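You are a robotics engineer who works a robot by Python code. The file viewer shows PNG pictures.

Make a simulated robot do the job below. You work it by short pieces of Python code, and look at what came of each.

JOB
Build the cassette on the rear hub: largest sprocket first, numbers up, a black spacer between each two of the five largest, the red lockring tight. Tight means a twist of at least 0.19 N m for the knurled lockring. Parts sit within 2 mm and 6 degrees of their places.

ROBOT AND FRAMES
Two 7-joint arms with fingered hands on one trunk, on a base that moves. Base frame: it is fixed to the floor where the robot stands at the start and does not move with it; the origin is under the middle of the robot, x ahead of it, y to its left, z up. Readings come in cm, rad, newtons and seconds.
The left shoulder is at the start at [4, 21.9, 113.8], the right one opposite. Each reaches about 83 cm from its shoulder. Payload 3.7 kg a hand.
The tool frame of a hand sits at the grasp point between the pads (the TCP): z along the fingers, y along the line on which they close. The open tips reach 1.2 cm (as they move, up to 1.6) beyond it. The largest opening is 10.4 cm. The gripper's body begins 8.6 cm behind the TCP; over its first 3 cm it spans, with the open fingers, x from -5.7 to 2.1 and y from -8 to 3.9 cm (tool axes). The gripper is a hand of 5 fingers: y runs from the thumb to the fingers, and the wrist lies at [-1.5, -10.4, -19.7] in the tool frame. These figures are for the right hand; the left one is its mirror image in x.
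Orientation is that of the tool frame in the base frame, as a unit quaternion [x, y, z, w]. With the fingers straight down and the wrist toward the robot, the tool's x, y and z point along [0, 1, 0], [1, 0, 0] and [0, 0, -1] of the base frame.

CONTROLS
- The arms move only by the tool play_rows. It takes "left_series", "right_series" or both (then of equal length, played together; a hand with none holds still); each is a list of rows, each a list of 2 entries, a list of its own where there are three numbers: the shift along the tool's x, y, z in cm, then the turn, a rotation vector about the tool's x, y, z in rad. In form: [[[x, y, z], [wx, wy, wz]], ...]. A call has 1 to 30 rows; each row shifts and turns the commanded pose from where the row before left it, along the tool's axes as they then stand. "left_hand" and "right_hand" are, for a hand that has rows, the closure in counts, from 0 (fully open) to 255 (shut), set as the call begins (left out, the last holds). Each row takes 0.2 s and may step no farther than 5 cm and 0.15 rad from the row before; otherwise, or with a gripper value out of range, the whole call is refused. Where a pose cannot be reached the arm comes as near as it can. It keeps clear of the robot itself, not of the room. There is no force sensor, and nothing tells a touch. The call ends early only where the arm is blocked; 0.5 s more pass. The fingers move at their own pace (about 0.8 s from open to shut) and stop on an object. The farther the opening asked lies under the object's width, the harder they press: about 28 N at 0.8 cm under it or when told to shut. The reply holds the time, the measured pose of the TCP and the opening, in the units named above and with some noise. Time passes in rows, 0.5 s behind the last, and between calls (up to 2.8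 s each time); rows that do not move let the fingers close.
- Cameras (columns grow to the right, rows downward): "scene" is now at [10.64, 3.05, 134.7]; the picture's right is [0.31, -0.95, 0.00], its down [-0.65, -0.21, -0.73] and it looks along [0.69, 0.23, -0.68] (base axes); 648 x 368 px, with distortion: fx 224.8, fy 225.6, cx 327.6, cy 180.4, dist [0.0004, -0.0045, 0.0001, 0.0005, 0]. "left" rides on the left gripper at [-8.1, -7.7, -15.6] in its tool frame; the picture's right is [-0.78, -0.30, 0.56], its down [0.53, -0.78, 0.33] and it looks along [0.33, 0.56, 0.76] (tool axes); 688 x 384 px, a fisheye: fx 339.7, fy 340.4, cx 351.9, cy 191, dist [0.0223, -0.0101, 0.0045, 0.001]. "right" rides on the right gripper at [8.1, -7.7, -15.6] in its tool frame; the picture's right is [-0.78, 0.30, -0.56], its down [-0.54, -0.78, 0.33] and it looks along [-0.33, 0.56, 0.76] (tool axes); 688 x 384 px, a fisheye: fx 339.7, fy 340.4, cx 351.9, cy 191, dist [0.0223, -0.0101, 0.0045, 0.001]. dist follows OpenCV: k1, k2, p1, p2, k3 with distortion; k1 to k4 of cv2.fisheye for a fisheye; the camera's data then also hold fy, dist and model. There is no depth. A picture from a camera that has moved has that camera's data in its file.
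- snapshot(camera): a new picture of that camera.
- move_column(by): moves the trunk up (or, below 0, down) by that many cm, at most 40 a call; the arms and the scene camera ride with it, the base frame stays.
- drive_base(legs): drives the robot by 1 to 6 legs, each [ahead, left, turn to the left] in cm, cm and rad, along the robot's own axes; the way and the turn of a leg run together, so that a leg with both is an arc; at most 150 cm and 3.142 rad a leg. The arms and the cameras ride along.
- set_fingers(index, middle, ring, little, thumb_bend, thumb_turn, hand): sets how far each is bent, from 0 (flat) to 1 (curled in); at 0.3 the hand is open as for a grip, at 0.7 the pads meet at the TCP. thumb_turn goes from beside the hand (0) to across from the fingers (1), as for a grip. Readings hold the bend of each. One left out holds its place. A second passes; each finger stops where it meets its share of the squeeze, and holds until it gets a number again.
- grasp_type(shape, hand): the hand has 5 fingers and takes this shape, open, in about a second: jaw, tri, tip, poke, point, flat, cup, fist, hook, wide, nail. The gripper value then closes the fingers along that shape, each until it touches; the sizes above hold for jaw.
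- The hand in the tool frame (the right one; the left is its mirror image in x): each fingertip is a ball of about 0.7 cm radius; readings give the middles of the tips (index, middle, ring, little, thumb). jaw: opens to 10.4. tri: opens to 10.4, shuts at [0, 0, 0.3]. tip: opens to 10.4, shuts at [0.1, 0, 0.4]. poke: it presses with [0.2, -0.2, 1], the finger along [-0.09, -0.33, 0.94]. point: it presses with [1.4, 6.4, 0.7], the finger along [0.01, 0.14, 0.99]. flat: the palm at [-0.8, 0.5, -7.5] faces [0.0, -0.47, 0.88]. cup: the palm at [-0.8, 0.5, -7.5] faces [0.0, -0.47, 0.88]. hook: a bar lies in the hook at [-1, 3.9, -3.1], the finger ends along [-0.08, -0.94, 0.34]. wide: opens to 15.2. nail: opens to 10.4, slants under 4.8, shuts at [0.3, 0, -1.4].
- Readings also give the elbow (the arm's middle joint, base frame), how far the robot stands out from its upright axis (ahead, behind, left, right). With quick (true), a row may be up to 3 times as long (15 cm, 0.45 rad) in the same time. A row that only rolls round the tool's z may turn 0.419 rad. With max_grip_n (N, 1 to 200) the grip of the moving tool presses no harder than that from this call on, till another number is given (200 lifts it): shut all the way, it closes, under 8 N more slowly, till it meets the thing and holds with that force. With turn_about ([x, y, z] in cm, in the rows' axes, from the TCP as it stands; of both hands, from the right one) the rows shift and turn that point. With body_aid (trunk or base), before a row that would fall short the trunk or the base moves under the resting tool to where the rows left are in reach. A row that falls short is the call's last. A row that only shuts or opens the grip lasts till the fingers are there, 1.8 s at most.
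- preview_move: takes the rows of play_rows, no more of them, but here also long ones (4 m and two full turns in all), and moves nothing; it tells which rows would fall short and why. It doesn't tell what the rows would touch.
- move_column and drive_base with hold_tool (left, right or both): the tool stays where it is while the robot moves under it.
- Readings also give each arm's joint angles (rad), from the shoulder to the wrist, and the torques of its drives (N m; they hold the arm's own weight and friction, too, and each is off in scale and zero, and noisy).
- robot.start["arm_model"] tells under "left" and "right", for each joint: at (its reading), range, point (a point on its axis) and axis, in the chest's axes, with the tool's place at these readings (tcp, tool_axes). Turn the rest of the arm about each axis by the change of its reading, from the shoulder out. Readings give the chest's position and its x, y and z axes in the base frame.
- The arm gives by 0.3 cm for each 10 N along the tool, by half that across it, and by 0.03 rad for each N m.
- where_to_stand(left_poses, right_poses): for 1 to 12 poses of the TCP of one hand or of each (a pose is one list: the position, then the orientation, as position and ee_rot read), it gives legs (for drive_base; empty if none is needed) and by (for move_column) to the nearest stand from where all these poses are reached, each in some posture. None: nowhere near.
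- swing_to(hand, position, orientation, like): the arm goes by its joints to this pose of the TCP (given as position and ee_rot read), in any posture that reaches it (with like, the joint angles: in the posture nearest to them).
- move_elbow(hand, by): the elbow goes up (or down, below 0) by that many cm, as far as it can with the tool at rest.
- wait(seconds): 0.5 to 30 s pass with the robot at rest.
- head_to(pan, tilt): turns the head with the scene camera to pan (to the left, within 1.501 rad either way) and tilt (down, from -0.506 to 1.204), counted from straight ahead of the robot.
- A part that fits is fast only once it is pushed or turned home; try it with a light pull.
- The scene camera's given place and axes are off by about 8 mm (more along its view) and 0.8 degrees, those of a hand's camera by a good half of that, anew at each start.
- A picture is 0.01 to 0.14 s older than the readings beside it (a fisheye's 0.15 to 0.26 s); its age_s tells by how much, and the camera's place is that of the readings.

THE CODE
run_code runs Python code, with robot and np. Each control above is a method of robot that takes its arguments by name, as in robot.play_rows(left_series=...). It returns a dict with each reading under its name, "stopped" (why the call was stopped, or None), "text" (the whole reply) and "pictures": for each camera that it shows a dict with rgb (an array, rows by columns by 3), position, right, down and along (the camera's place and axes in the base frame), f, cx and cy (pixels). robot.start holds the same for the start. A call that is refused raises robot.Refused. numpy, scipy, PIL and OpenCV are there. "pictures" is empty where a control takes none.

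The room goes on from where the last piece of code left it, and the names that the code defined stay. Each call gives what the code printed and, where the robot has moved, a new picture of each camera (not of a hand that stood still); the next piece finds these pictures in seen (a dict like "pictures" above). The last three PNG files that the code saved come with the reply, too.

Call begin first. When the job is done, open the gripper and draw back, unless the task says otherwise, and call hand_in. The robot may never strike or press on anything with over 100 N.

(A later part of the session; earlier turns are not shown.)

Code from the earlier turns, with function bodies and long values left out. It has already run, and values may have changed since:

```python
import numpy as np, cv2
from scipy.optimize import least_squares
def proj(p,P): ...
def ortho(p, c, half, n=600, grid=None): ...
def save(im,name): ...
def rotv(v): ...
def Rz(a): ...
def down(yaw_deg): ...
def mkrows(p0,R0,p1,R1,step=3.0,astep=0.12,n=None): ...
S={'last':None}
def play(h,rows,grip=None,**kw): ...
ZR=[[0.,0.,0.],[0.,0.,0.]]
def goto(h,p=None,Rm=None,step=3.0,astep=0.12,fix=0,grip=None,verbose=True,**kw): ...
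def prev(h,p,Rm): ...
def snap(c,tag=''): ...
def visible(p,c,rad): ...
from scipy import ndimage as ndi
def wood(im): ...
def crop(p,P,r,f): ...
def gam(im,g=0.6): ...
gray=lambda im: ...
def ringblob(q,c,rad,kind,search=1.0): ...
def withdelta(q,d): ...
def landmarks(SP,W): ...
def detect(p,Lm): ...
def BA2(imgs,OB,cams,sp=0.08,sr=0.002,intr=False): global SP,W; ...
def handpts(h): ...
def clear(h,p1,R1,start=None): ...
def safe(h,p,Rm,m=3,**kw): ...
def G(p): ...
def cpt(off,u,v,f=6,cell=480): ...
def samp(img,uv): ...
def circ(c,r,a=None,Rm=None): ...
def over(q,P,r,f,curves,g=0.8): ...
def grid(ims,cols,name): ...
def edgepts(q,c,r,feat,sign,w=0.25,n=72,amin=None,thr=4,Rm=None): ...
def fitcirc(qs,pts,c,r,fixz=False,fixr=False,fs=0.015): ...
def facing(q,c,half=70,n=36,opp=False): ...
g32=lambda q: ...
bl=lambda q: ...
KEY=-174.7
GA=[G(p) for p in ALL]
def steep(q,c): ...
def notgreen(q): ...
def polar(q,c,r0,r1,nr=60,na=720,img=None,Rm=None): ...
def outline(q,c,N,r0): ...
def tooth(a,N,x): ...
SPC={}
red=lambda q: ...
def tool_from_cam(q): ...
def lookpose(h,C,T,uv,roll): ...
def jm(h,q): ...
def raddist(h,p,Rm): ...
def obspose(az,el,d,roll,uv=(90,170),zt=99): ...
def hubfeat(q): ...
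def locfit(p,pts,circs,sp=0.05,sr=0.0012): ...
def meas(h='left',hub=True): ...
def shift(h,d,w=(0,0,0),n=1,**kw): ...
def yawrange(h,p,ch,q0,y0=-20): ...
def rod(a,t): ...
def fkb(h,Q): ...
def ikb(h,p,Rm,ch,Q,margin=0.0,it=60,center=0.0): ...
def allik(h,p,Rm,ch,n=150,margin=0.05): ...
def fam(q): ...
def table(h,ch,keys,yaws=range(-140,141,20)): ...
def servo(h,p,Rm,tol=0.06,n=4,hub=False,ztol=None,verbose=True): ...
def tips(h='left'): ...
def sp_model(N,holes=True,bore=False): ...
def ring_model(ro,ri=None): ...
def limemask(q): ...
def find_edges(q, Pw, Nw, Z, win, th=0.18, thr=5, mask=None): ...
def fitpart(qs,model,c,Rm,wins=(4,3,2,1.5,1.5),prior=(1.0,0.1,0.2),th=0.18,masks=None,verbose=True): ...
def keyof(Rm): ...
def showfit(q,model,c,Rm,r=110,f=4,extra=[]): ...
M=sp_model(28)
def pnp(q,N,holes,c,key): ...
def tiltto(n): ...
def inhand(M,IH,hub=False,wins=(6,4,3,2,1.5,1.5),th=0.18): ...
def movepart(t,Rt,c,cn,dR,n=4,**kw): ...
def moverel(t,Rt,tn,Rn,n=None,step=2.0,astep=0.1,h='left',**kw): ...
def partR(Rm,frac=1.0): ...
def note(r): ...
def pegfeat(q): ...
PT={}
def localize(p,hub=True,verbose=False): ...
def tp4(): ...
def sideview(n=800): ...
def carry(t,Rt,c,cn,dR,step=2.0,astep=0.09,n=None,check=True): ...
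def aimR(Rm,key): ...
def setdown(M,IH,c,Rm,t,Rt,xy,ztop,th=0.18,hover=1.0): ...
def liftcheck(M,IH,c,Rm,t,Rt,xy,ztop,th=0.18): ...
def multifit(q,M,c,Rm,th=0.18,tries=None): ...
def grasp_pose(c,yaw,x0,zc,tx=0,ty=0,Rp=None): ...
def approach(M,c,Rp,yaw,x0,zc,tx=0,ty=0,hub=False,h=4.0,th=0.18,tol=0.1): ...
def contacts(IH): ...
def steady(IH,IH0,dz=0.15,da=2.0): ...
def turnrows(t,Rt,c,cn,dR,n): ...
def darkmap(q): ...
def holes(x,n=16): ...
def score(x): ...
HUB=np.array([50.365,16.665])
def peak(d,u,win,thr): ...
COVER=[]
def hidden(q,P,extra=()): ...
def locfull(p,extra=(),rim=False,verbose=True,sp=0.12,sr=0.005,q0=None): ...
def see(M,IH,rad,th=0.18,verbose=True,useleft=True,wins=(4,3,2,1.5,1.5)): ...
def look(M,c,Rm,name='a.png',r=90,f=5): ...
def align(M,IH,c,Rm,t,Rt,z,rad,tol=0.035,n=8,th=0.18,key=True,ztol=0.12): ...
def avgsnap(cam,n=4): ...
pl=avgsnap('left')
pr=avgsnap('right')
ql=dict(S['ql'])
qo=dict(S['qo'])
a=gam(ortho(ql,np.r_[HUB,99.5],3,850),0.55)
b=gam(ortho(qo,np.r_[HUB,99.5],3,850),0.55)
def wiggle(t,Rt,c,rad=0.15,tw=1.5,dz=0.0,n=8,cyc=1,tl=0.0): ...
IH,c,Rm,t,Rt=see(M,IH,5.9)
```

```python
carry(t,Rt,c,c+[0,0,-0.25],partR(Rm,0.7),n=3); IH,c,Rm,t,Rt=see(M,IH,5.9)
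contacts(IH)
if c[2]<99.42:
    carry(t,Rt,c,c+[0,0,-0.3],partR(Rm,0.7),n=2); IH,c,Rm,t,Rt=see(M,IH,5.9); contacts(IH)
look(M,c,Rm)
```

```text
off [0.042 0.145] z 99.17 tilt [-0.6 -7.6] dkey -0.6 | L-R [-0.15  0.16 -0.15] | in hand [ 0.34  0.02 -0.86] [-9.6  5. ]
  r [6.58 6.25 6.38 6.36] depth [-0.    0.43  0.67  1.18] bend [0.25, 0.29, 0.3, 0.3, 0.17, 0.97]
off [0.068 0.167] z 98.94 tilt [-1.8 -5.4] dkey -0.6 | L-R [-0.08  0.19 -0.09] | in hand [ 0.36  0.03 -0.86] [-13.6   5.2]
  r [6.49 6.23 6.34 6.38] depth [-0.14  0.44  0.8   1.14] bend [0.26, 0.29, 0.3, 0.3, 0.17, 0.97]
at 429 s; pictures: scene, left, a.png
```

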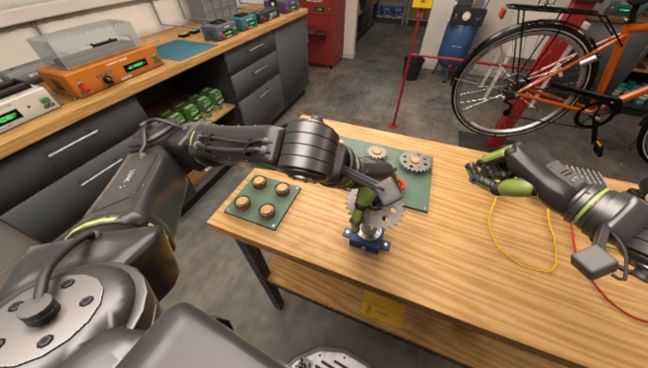

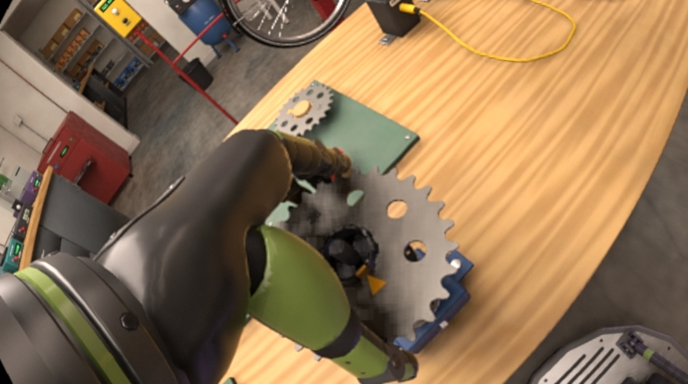

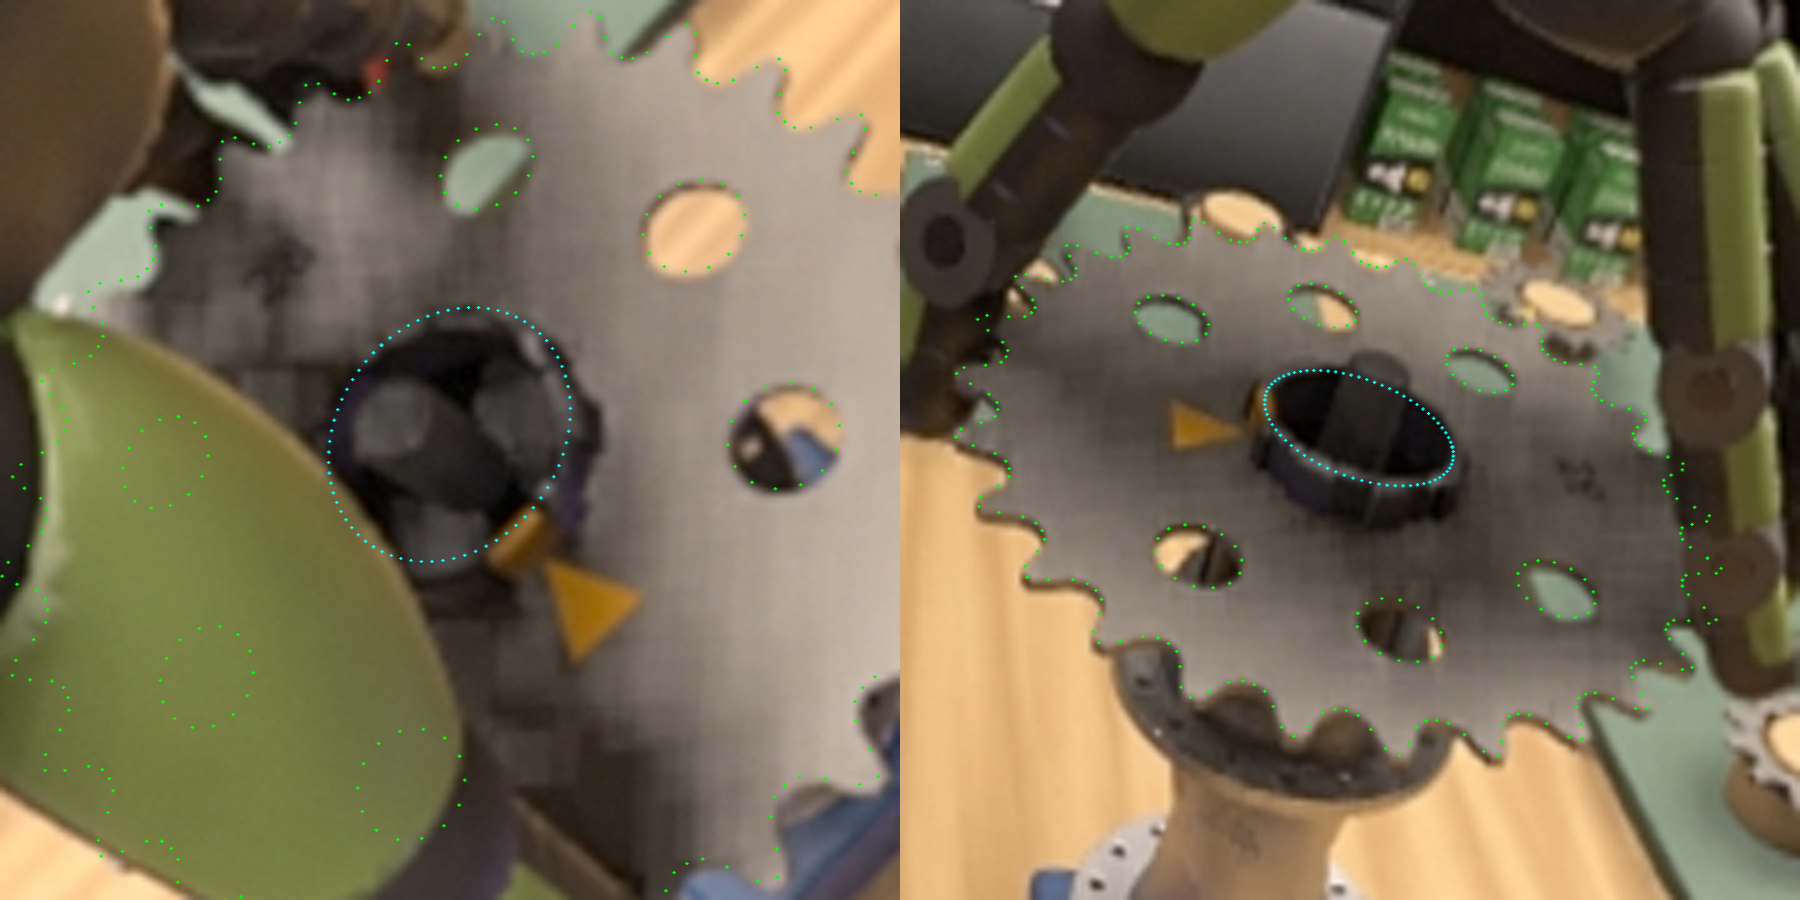

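```python
for i in range(6):
    dxy=Rt@np.r_[IH[0][:2]-[0.55,0.04],0]*0.7; dxy[2]=0
    dz=max(96.6-c[2],-0.6)
    shift('left',dxy+[0,0,dz],n=2); IH,c,Rm,t,Rt=see(M,IH,5.9)
    if c[2]<96.75 or IH[0][2]<-1.25 or np.linalg.norm(Rm[:2,2])>0.2: break
contacts(IH); look(M,c,Rm)
```

```text
off [ 0.025 -0.029] z 98.48 tilt [-2.  -5.7] dkey -0.4 | L-R [ 0.05 -0.08 -0.02] | in hand [ 0.37  0.04 -0.86] [-15.5   5.1]
off [ 0.002 -0.079] z 97.91 tilt [-2.5 -7.9] dkey -0.4 | L-R [-0.05 -0.02 -0.01] | in hand [ 0.5   0.04 -0.96] [-17.2   5.4]
off [ 0.01  -0.011] z 97.78 tilt [-0.2 -8.8] dkey -0.5 | L-R [ 0.03 -0.06 -0.1 ] | in hand [ 0.58  0.03 -1.16] [-17.3   7.8]
off [ 0.009 -0.03 ] z 97.30 tilt [-0.  -8.4] dkey -0.3 | L-R [ 0.11 -0.1  -0.11] | in hand [ 0.59  0.03 -1.19] [-17.5   7.8]
off [-0.01  -0.031] z 96.50 tilt [ 1.6 -1.8] dkey 0.1 | L-R [-0.07 -0.14  0.07] | in hand [ 0.57  0.03 -1.17] [-10.6   7.7]
  r [6.52 6.27 6.34 6.34] depth [0.03 0.4  0.68 1.68] bend [0.26, 0.29, 0.3, 0.3, 0.18, 0.96]
at 433 s; pictures: scene, left, a.png
```

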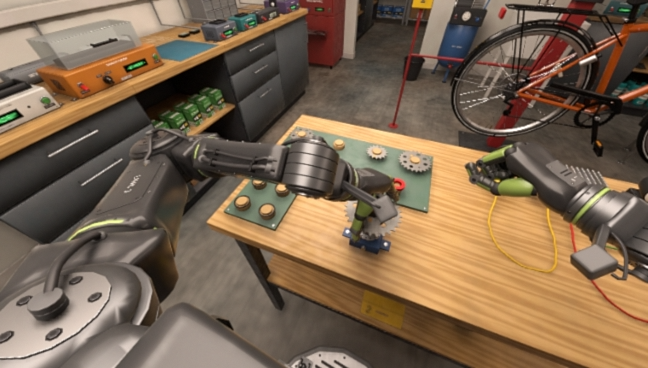

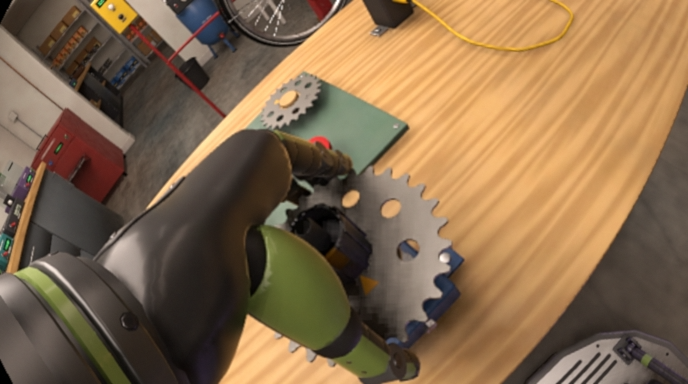

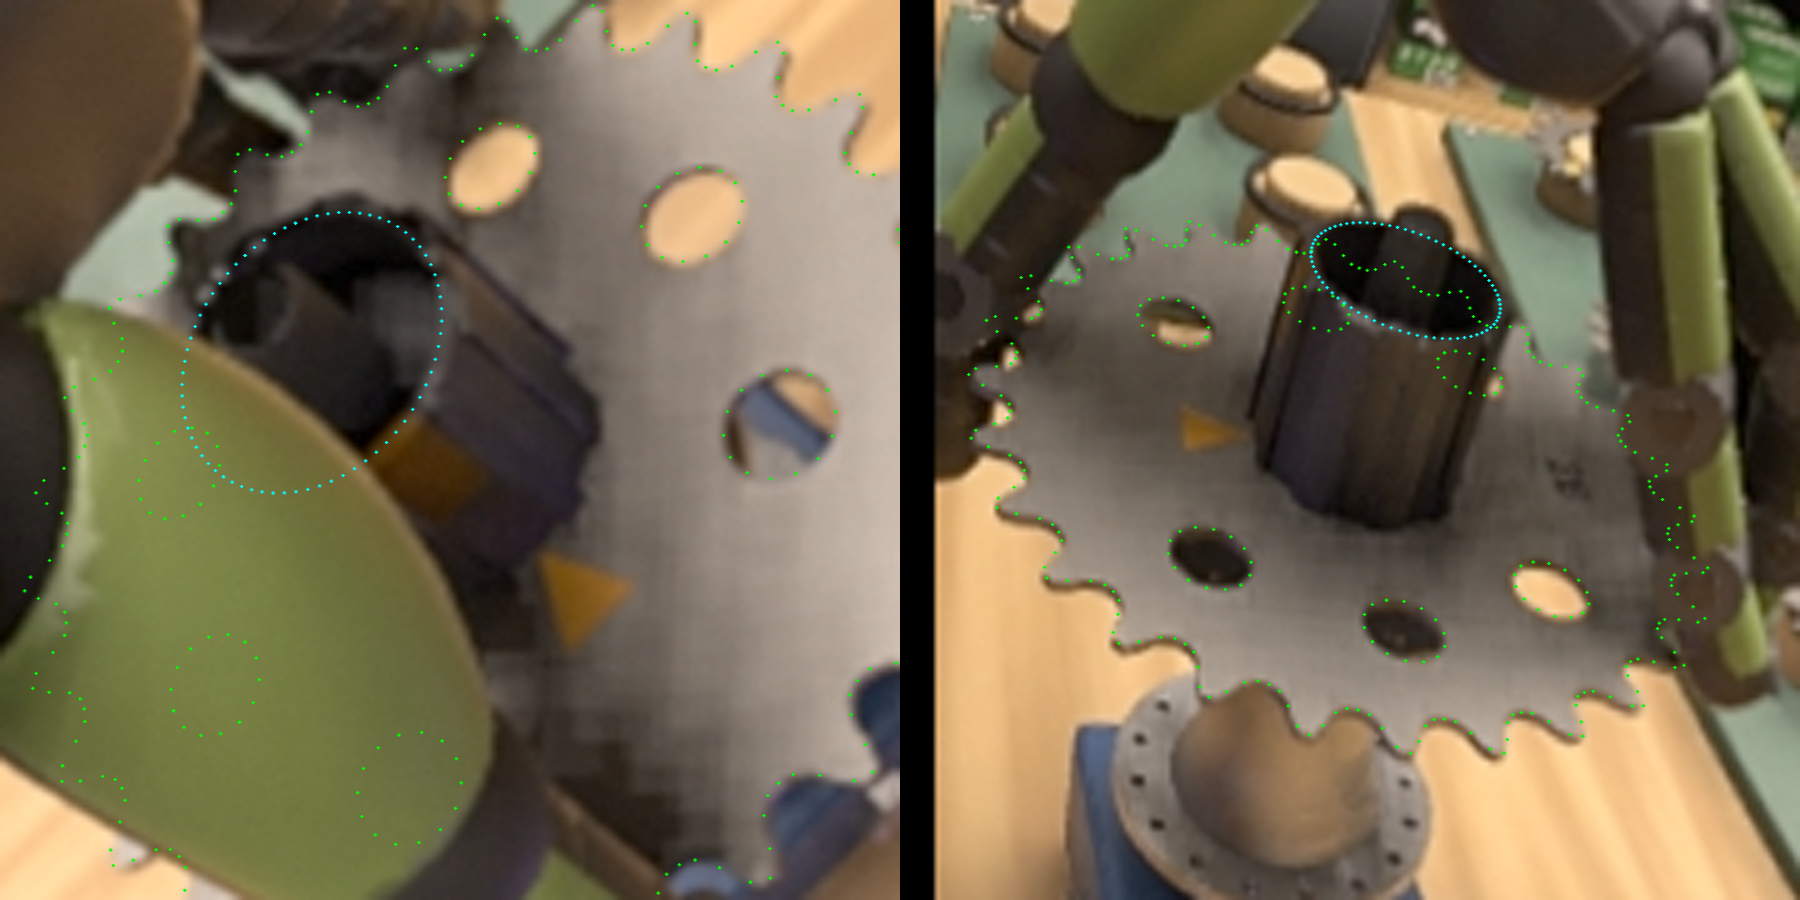

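```python
play('left',[ZR]*2,30); print(tp4())
shift('left',(0,0,8),n=4)
goto('left',np.r_[HUB+[1,4],107],down(-20),verbose=False)
def seated(M,z,rad,th=0.18,key=True):
    ex=[(np.r_[HUB,z],rad)]
    qo=locfull(snap('right'),ex,rim=True,verbose=False); ql=locfull(snap('left'),ex,rim=True,sp=0.08,sr=0.003,verbose=False); S['ql'],S['qo']=ql,qo
    c0=np.r_[HUB,z]; R0=Rz(np.radians(KEY))
    for q_ in (ql,qo): fitpart([q_],M,c0,R0,th=th)
    return fitpart([ql,qo],M,c0,R0,th=th)
c,Rm=seated(M,96.48,5.9); look(M,c,Rm,r=100,f=4)
```

```text
[[-0.61, 7.35, -0.65], [1.21, 7.39, -0.52], [2.75, 7.54, -0.94], [-0.1, -7.36, -0.71]]
fit c [50.406 16.657 96.41 ] tilt [-0.3  -0.03] key -174.56 inl [(240, 306)] sd [0.006 0.003 0.021] [0.2  0.19 0.05]
fit c [50.418 16.805 96.331] tilt [-0.24 -0.14] key -174.74 inl [(203, 273)] sd [0.007 0.022 0.014] [0.07 0.06 0.06]
fit c [50.395 16.66  96.424] tilt [-0.11  0.11] key -174.6 inl [(227, 306), (173, 275)] sd [0.003 0.003 0.004] [0.06 0.05 0.03]
at 436 s; pictures: scene, left, a.png
```

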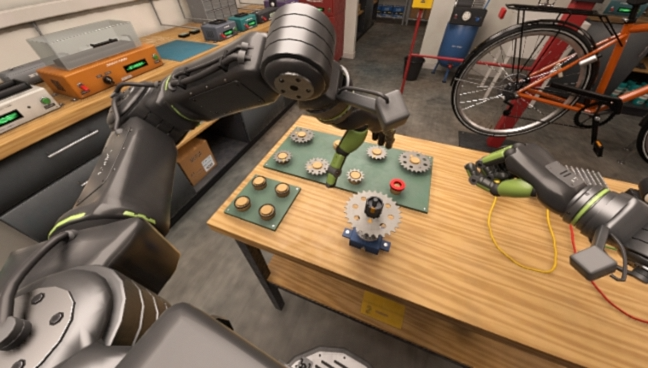

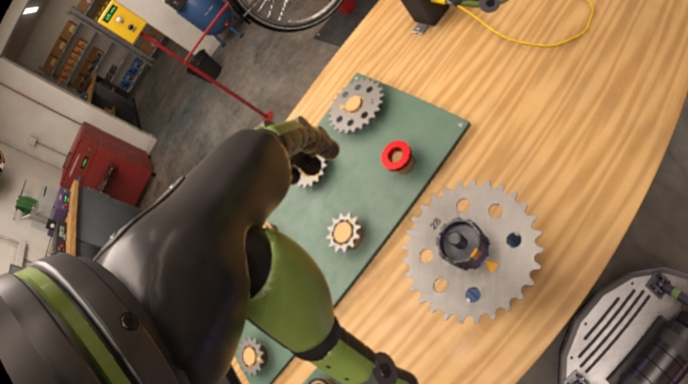

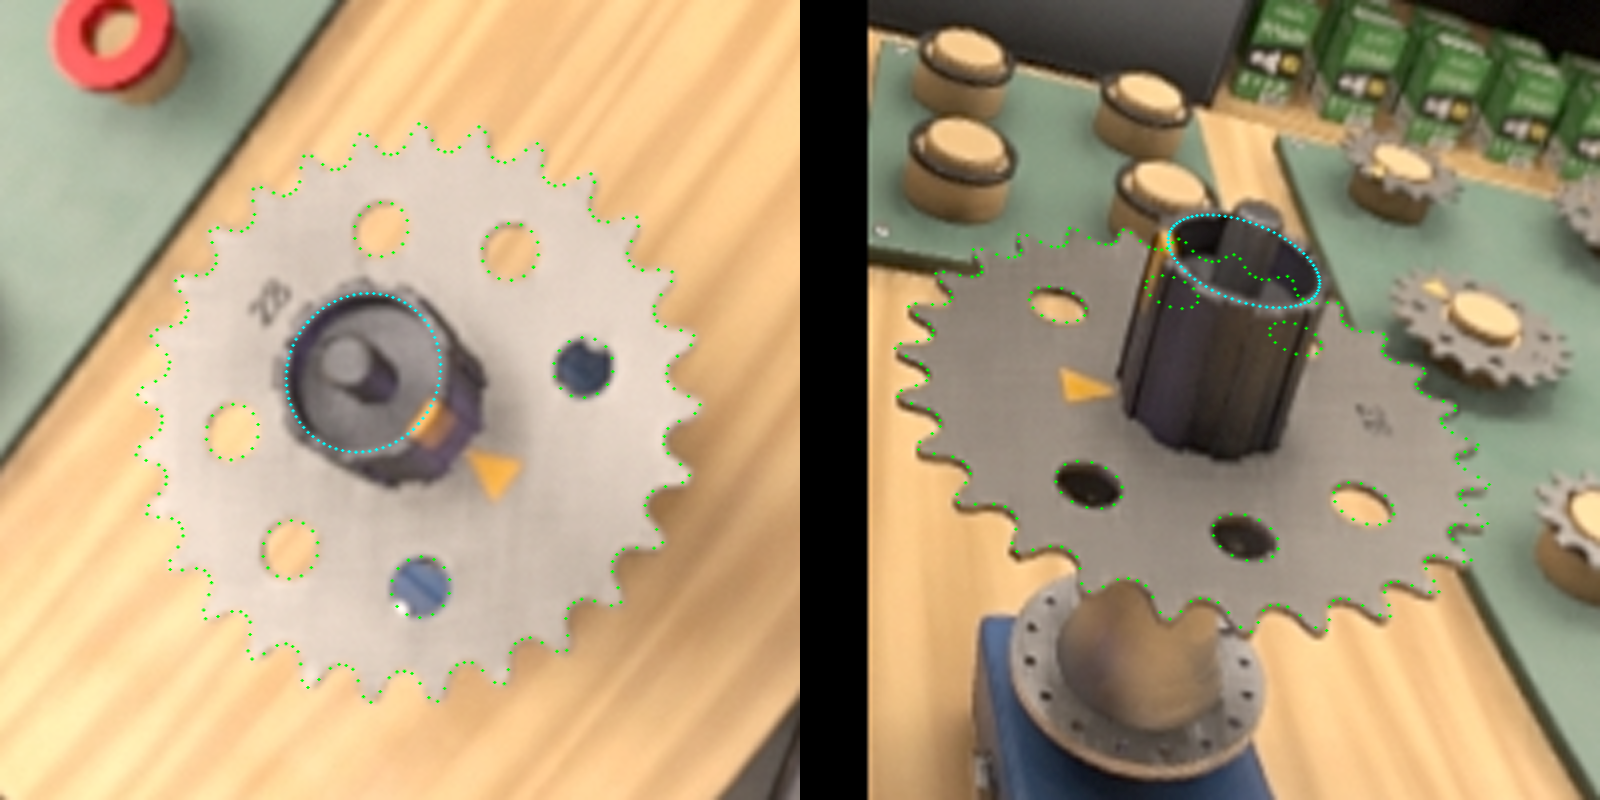

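```python
lib12=r'''
def ring_pts(q,c,Rm,ro,ri,th,n=90):
    a=np.arange(n)*2*np.pi/n; U=circ([0,0,0],1,a); P=[];Nn=[]
    for r,s in ((ro,1),(ri,-1)):
        if r is None: continue
        Pm=U*r; Nm=U*s; v=(q['position']-(c+Pm@Rm.T))@Rm; f=(v*Nm).sum(1)>0
        Pm=Pm.copy(); Pm[f,2]=-th; P.append(Pm); Nn.append(Nm)
    return np.vstack(P),np.vstack(Nn)
def signed_edges(q,Pw,Nw,Z,win,feat,thr=4,mask=None):
    u=proj(q,Pw); T=np.cross(Z,Nw); t2=proj(q,Pw+0.01*T)-u; t2/=np.linalg.norm(t2,axis=1,keepdims=True)
    n2=np.c_[t2[:,1],-t2[:,0]]; n2*=np.sign(((proj(q,Pw+0.01*Nw)-u)*n2).sum(1))[:,None]
    ts=np.arange(-win-1,win+1.01,0.25)
    s=samp(feat,u[:,None]+ts[None,:,None]*n2[:,None]); g=np.gradient(ndi.gaussian_filter1d(s,1.5,axis=1),axis=1)*4
    gw=g*np.exp(-0.5*(ts/(win*0.9))**2); gw[:,:4]=0; gw[:,-4:]=0
    j=gw.argmax(1); i=np.arange(len(u))
    for _ in range(3): j=np.clip(j+(g[i,np.minimum(j+1,len(ts)-1)]>g[i,j])-(g[i,np.maximum(j-1,0)]>g[i,j]).astype(int),1,len(ts)-2)
    d=np.clip((g[i,j-1]-g[i,j+1])/(2*(g[i,j-1]-2*g[i,j]+g[i,j+1])-1e-9),-1,1)
    e=u+(ts[j]+d*0.25)[:,None]*n2; H,W_=feat.shape[:2]
    ok=(g[i,j]>thr)&(np.abs(ts[j])<=win)&(u[:,0]>2)&(u[:,0]<W_-3)&(u[:,1]>2)&(u[:,1]<H-3)
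    if mask is not None: ok&=~mask[np.clip(u[:,1].astype(int),0,H-1),np.clip(u[:,0].astype(int),0,W_-1)]
    return e,n2,ok,g[i,j]
def tipmask(q,t,Rt,tp,rad=0.85):
    m=limemask(q).astype(np.uint8)
    for k in (0,1,4):
        for s in (0,0.6,1.2,1.8):
            P=t+Rt@(tp[k]+[0,np.sign(tp[k][1])*0.35*s,-s]); d=np.linalg.norm(P-q['position'])
            if d<np.linalg.norm(t-q['position'])+1.0 or s==0:
                u=proj(q,P)[0]; cv2.circle(m,(int(u[0]),int(u[1])),int(rad/d*340),1,-1)
    return m>0
def fitring(qs,c,Rm,dims,wins=(4,3,2,1.5,1.5),prior=(1.0,0.1),masks=None,featf=None,verbose=True,freedims=False,zprior=None):
    c0=np.array(c,float); R0=Rm.copy(); x=np.zeros(8); dims=list(dims)
    masks=masks or [limemask(q) for q in qs]
    fe=[(featf(q) if featf else np.sqrt(q['rgb'].astype(np.float32).mean(2)+8)*20) for q in qs]
    def D(x): return (dims[0]+x[5],None if dims[1] is None else dims[1]+x[6],dims[2]+x[7])
    for win in wins:
        Rm=rotv([x[3],x[4],0])@R0; c=c0+x[:3]; E=[]
        for q,m,f_ in zip(qs,masks,fe):
            P,Nn=ring_pts(q,c,Rm,*D(x)); e,n2,ok,g=signed_edges(q,c+P@Rm.T,Nn@Rm.T,Rm[:,2],win,f_,mask=m)
            E.append((P[ok],Nn[ok],e[ok],n2[ok],np.clip(g[ok]/20,0.3,1)/0.3,x[5:].copy()))
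        def res(x):
            Rm=rotv([x[3],x[4],0])@R0; out=[]
            for q,(P,Nn,e,n2,w,d0) in zip(qs,E):
                dd=x[5:]-d0; outer=(P[:,:2]*Nn[:,:2]).sum(1)>0
                P=P+Nn*np.where(outer,dd[0],-dd[1])[:,None]; P[:,2]-=(P[:,2]<-0.01)*dd[2]
                out.append(((e-proj(q,c0+x[:3]+P@Rm.T))*n2).sum(1) if len(P) else np.zeros(0))
            return out
        def f(x):
            r=np.concatenate([r*k[4] for r,k in zip(res(x),E)]); s=max(win/1.5,1)
            return np.r_[np.sign(r)*s*np.sqrt(np.log1p((r/s)**2)),x[:3]/np.array([prior[0],prior[0],zprior or prior[0]]),x[3:5]/prior[1],x[5:]/(0.3 if freedims else 1e-4)]
        s=least_squares(f,x,x_scale=[1,1,1,.3,.3,1,1,1]); x=s.x
    Rm=rotv([x[3],x[4],0])@R0; c=c0+x[:3]; sd=np.sqrt(np.diag(np.linalg.inv(s.jac.T@s.jac)))
    S['inl']=[int((np.abs(r)<0.5).sum()) for r in res(x)]
    if verbose: print('ring c',c,'tilt',np.degrees(Rm[:2,2]).round(1),'inl',[(int((np.abs(r)<0.5).sum()),len(r)) for r in res(x)][:4],'sd',sd[:3],np.degrees(sd[3:5]).round(2),D(x) if freedims else '')
    return c,Rm
def showring(q,c,Rm,dims,r=60,f=7,extra=[]):
    P,_=ring_pts(q,c,Rm,*dims); return over(q,c,r,f,[c+P@Rm.T]+extra,0.7)
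'''
open('lib12.py','w').write(lib12); exec(lib12)
for k in ('s1','s2','s4','s3'):
    c_=np.r_[PT[k][:2],87.75]; qs=[q_ for q_ in GA if visible(q_,c_,2.4) and np.linalg.norm(q_['position']-c_)<45]
    cc,_=fitring(qs,c_,np.eye(3),(2.1,1.8,0.31),wins=(2,1.5,1.5),prior=(1,0.01),freedims=True); SPC[k]['c']=np.r_[cc[:2],87.75]
M28=sp_model(28); STACK=[(M28,np.array([50.395,16.66,96.42]),Rz(np.radians(-174.6)),5.9)]; COVER[:]=[(STACK[0][1],5.9)]
```

```text
ring c [52.848 50.01  87.551] tilt [ 0.2 -0.7] inl [(143, 174), (139, 180), (172, 180), (144, 179)] sd [0.002 0.003 0.01 ] [0.21 0.2 ] (np.float64(2.1254861006506665), np.float64(1.7452543905926723), np.float64(0.014585901170211135))
ring c [53.533 42.544 87.606] tilt [-0.  -0.1] inl [(104, 153), (155, 172), (151, 171), (80, 129)] sd [0.002 0.002 0.007] [0.16 0.17] (np.float64(2.136707501702406), np.float64(1.7221581574816371), np.float64(0.07328755868344713))
ring c [45.552 41.816 87.591] tilt [ 0.4 -0.1] inl [(129, 158), (168, 176), (146, 165), (180, 180)] sd [0.002 0.002 0.008] [0.19 0.18] (np.float64(2.141161841486719), np.float64(1.7251289117190458), np.float64(0.04001791587367559))
ring c [44.902 49.234 87.649] tilt [ 0.5 -0.3] inl [(81, 150), (167, 180)] sd [0.009 0.008 0.018] [0.34 0.32] (np.float64(2.128152028866983), np.float64(1.7228258137024675), np.float64(0.31))
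at 436 s; pictures: none, as the robot has not moved
```

```python
safe('left',(54,34,107),down(-20),m=2,verbose=False)
note(robot.grasp_type(shape='tri',hand='left')); play('left',[ZR]*2,118,max_grip_n=5); print(tp4(),S['last']['left_width'])
for k in SPC: print(k,prev('left',np.r_[SPC[k]['c'][:2],88],down(-20)).split('\n')[0])
c=SPC['s2']['c']
r=goto('left',np.r_[c[:2],92],down(-20),step=2.5); print(r['left_elbow'])
t,Rt,q=servo('left',np.r_[c[:2],92],down(-20),0.15)
save(np.hstack([gam(ortho(q,SPC['s2']['c'],3,800),0.7),gam(ortho(q,SPC['s4']['c'],3,800),0.7)]),'a.png')
```

```text
[[-0.83, 3.37, 0.35], [0.9, 3.41, 0.36], [2.54, -0.64, -5.56], [0.05, -3.54, 0.26]] 5.47
s1 every row is in reach
s2 every row is in reach
s3 every row is in reach
s4 every row is in reach
left at [53.27 42.61 91.91] err [-0.263  0.066 -0.09 ] [-0.    -0.003 -0.004] q [ 1.072  1.555 -1.14   2.133  1.351 -0.887  0.29 ] w 5.49
[18.19, 61.67, 113.61]
servo 2 at [53.665 42.519 92.082] err [ 0.133 -0.025  0.082] [-0.003  0.001 -0.001]
at 444 s; pictures: scene, left, a.png
```

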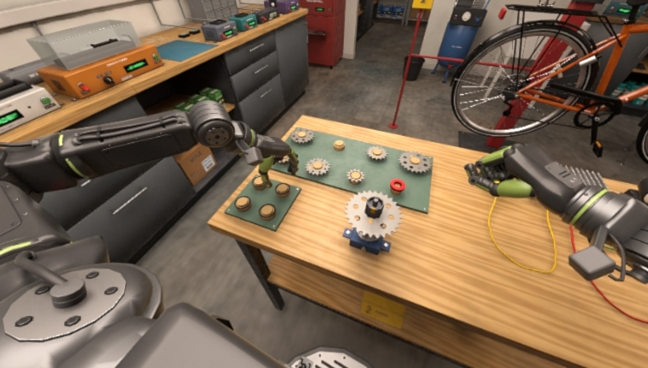

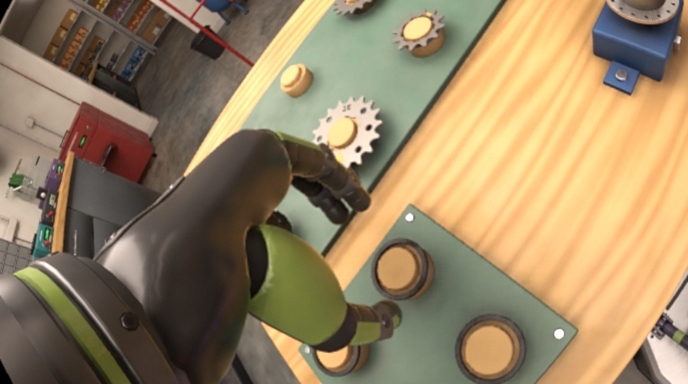

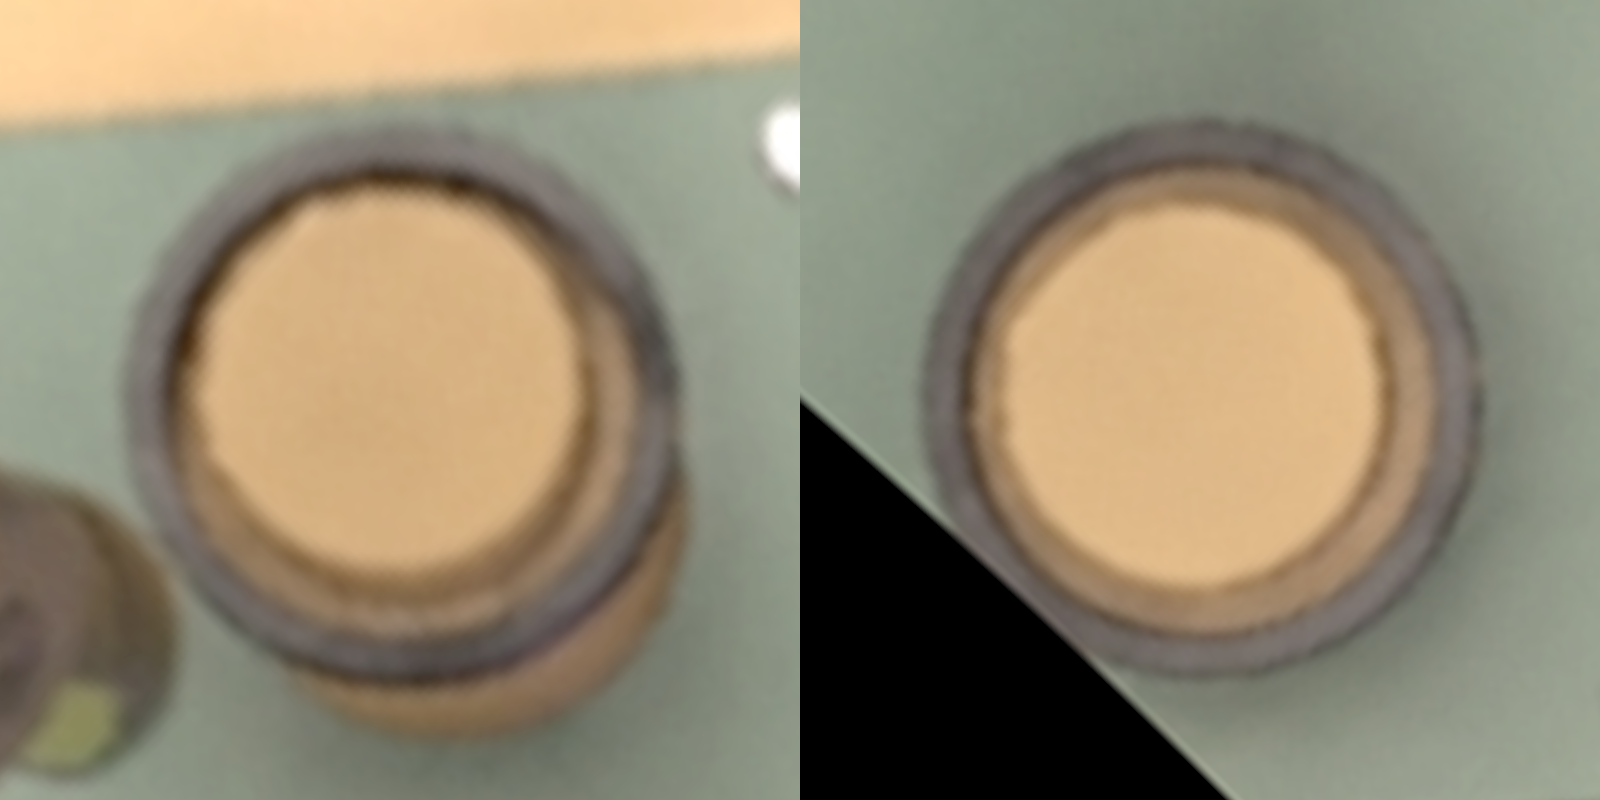

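```python
RD_=(2.1,1.76,0.3)
def ring_inhand(IH,dims=RD_,hub=False,**kw):
    (t,Rt),_,q=meas('left',hub); m=tipmask(q,t,Rt,tips())
    c,Rm=fitring([q],t+Rt@IH[0],Rt@IH[1],dims,masks=[m],**kw); IH=(Rt.T@(c-t),Rt.T@Rm)
    print('  in hand',IH[0],'tilt',np.degrees(IH[1][:2,2]).round(1),'w',S['last']['left_width'],tips()[[0,1,4]].round(2).tolist())
    return IH,c,Rm,q,t,Rt
Rg=down(-20)
shift('left',np.r_[c[:2],89.3]-t,n=3)
t,Rt,q=servo('left',np.r_[c[:2],89.2],Rg,0.15)
shift('left',np.r_[c[:2],87.95]-t,n=3)
t,Rt,q=servo('left',np.r_[c[:2],87.93],Rg,0.08,n=8,ztol=0.08)
IH=(Rt.T@(c-t),Rt.T)
r=play('left',[ZR]*3,165,max_grip_n=5)
IH,c,Rm,q,t,Rt=ring_inhand(IH,zprior=0.05,prior=(1,0.02)); print(t+tips()@Rt.T)
save(showring(q,c,Rm,RD_),'a.png')
```

```text
servo 1 at [53.566 42.532 89.255] err [ 0.033 -0.012  0.055] [-0.     0.    -0.001]
servo 1 at [53.563 42.49  87.871] err [ 0.03  -0.054 -0.059] [-0.001  0.001 -0.001]
ring c [53.593 42.658 87.716] tilt [-0.9  0.4] inl [(90, 130)] sd [0.018 0.01  0.032] [0.33 0.29] 
  in hand [ 0.225 -0.009  0.222] tilt [-0.1 -1. ] w 3.58 [[-0.76, 2.38, 0.35], [0.83, 2.53, 0.39], [-0.17, -2.78, 0.33]]
[[55.5   40.913 87.59 ]
 [56.186 42.355 87.546]
 [53.662 45.038 94.042]
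 [54.092 46.043 94.699]
 [50.855 43.237 87.608]]
at 449 s; pictures: scene, left, a.png
```

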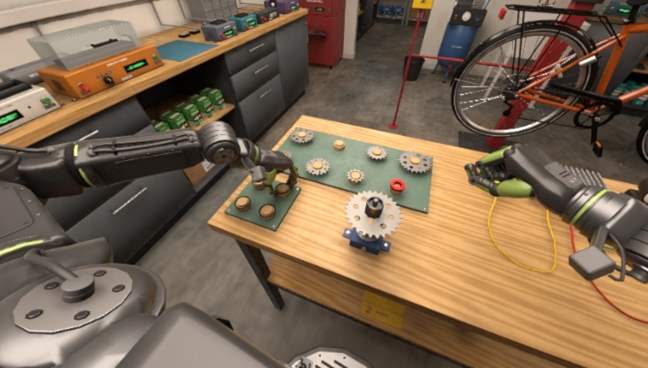

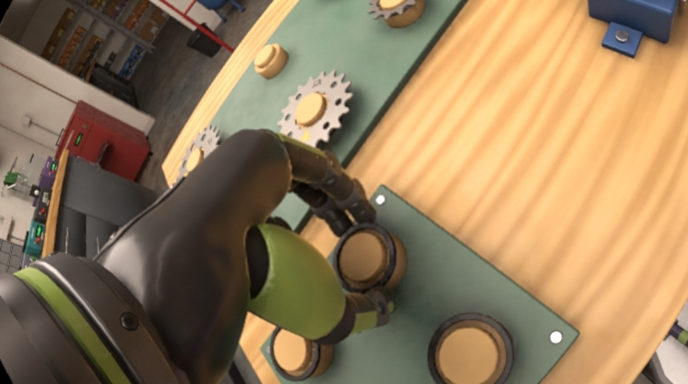

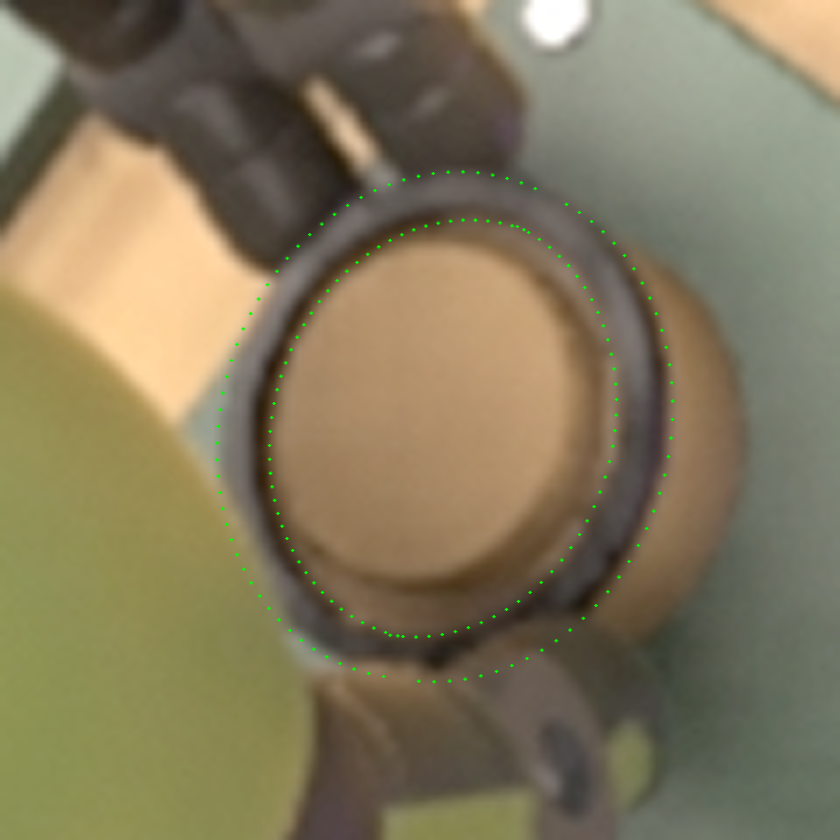

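```python
IH0=IH
moverel(t,Rt,t+np.r_[PT['s2'][:2],88.15]-c,Rt,n=2)
IH,c,Rm,q,t,Rt=ring_inhand(IH,wins=(6,4,3,2,1.5,1.5)); a=showring(q,c,Rm,RD_)
if steady(IH,IH0,0.25,6):
    shift('left',(0,0,1.5),n=3); IH,c,Rm,q,t,Rt=ring_inhand(IH); steady(IH,IH0,0.25,6)
save(np.hstack([a,showring(q,c,Rm,RD_)]),'a.png')
```

```text
ring c [54.424 42.704 86.872] tilt [-1.3 -5.3] inl [(74, 127)] sd [0.026 0.014 0.049] [0.44 0.48] 
  in hand [0.63  0.662 1.364] tilt [-5.6  0.5] w 3.55 [[-0.87, 2.48, 0.45], [0.83, 2.53, 0.39], [-0.06, -2.78, 0.4]]
  drift 1.385 5.68 UNSTEADY
at 449 s; pictures: scene, left, a.png
```

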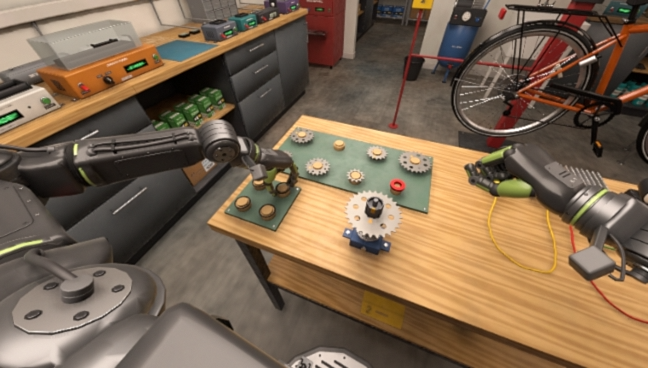

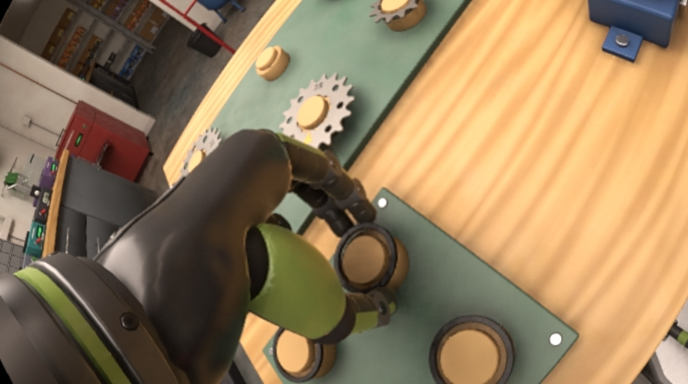

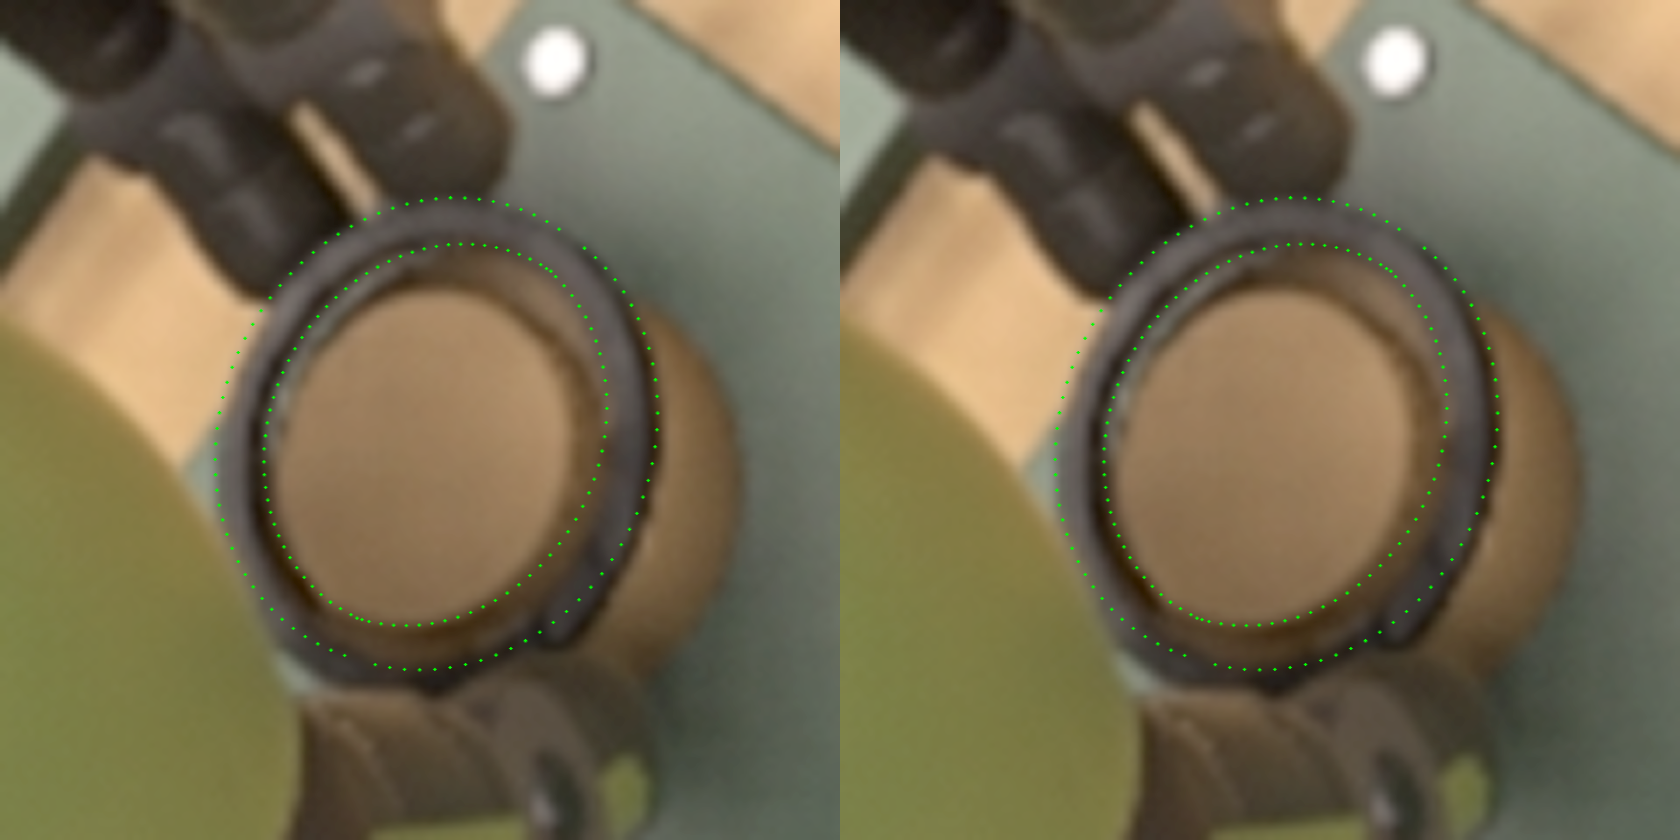

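```python
IH=IH0
IH,c,Rm,q,t,Rt=ring_inhand(IH,zprior=0.02,prior=(1,0.01))
shift('left',(0,0,1.5),n=3); IH,c,Rm,q,t,Rt=ring_inhand(IH,zprior=0.02,prior=(1,0.01))
a=showring(q,c,Rm,RD_)
if steady(IH,IH0,0.25,6):
    carry(t,Rt,c,[54,34,103.5],Rz(np.radians(-15)),step=2); IH,c,Rm,q,t,Rt=ring_inhand(IH,zprior=0.02,prior=(1,0.01)); print(S['last']['left_joint angles'])
    carry(t,Rt,c,np.r_[HUB,102.2],np.eye(3),step=2); IH,c,Rm,q,t,Rt=ring_inhand(IH,zprior=0.02,prior=(1,0.01)); print(S['last']['left_joint angles'])
    qo=locfull(snap('right'))
    save(np.hstack([showring(q,c,Rm,RD_),showring(qo,c,Rm,RD_)]),'a.png')
```

```text
ring c [53.652 42.498 87.997] tilt [-0.4  2.7] inl [(70, 136)] sd [0.011 0.006 0.018] [0.31 0.26] 
  in hand [0.17  0.005 0.24 ] tilt [ 2.2 -1.4] w 3.55 [[-0.87, 2.48, 0.45], [0.83, 2.53, 0.39], [-0.06, -2.78, 0.4]]
ring c [53.59  42.487 89.655] tilt [-2.4  1.7] inl [(94, 136)] sd [0.01  0.006 0.017] [0.26 0.22] 
  in hand [ 0.172 -0.075  0.206] tilt [ 0.8 -2.8] w 3.55 [[-0.87, 2.48, 0.45], [0.83, 2.53, 0.39], [-0.06, -2.78, 0.4]]
  drift 0.086 2.05 OK
ring c [ 53.96   34.004 103.48 ] tilt [-2.3  1.2] inl [(93, 135)] sd [0.012 0.004 0.017] [0.26 0.21] 
  in hand [ 0.155 -0.078  0.197] tilt [-0.2 -2.4] w 3.56 [[-0.87, 2.48, 0.45], [0.83, 2.53, 0.39], [-0.06, -2.78, 0.4]]
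[1.354, 1.281, -0.97, 2.117, 1.58, -1.302, 0.223]
ring c [ 50.329  16.745 101.936] tilt [-1.4  1.9] inl [(75, 122)] sd [0.012 0.005 0.017] [0.29 0.25] 
  in hand [ 0.182 -0.065  0.198] tilt [ 0.8 -2. ] w 3.56 [[-0.87, 2.48, 0.45], [0.83, 2.53, 0.39], [-0.06, -2.78, 0.4]]
[1.504, 0.787, -1.136, 2.299, 1.292, -1.475, 0.866]
loc right holes 10 ['b2', 'p24', 'p18', 'p16', 'p12', 'ps4'] d [-0.121  0.153 -0.04 ] [-1.6  0.9 -0. ] med 0.13
at 455 s; pictures: scene, left, a.png
```

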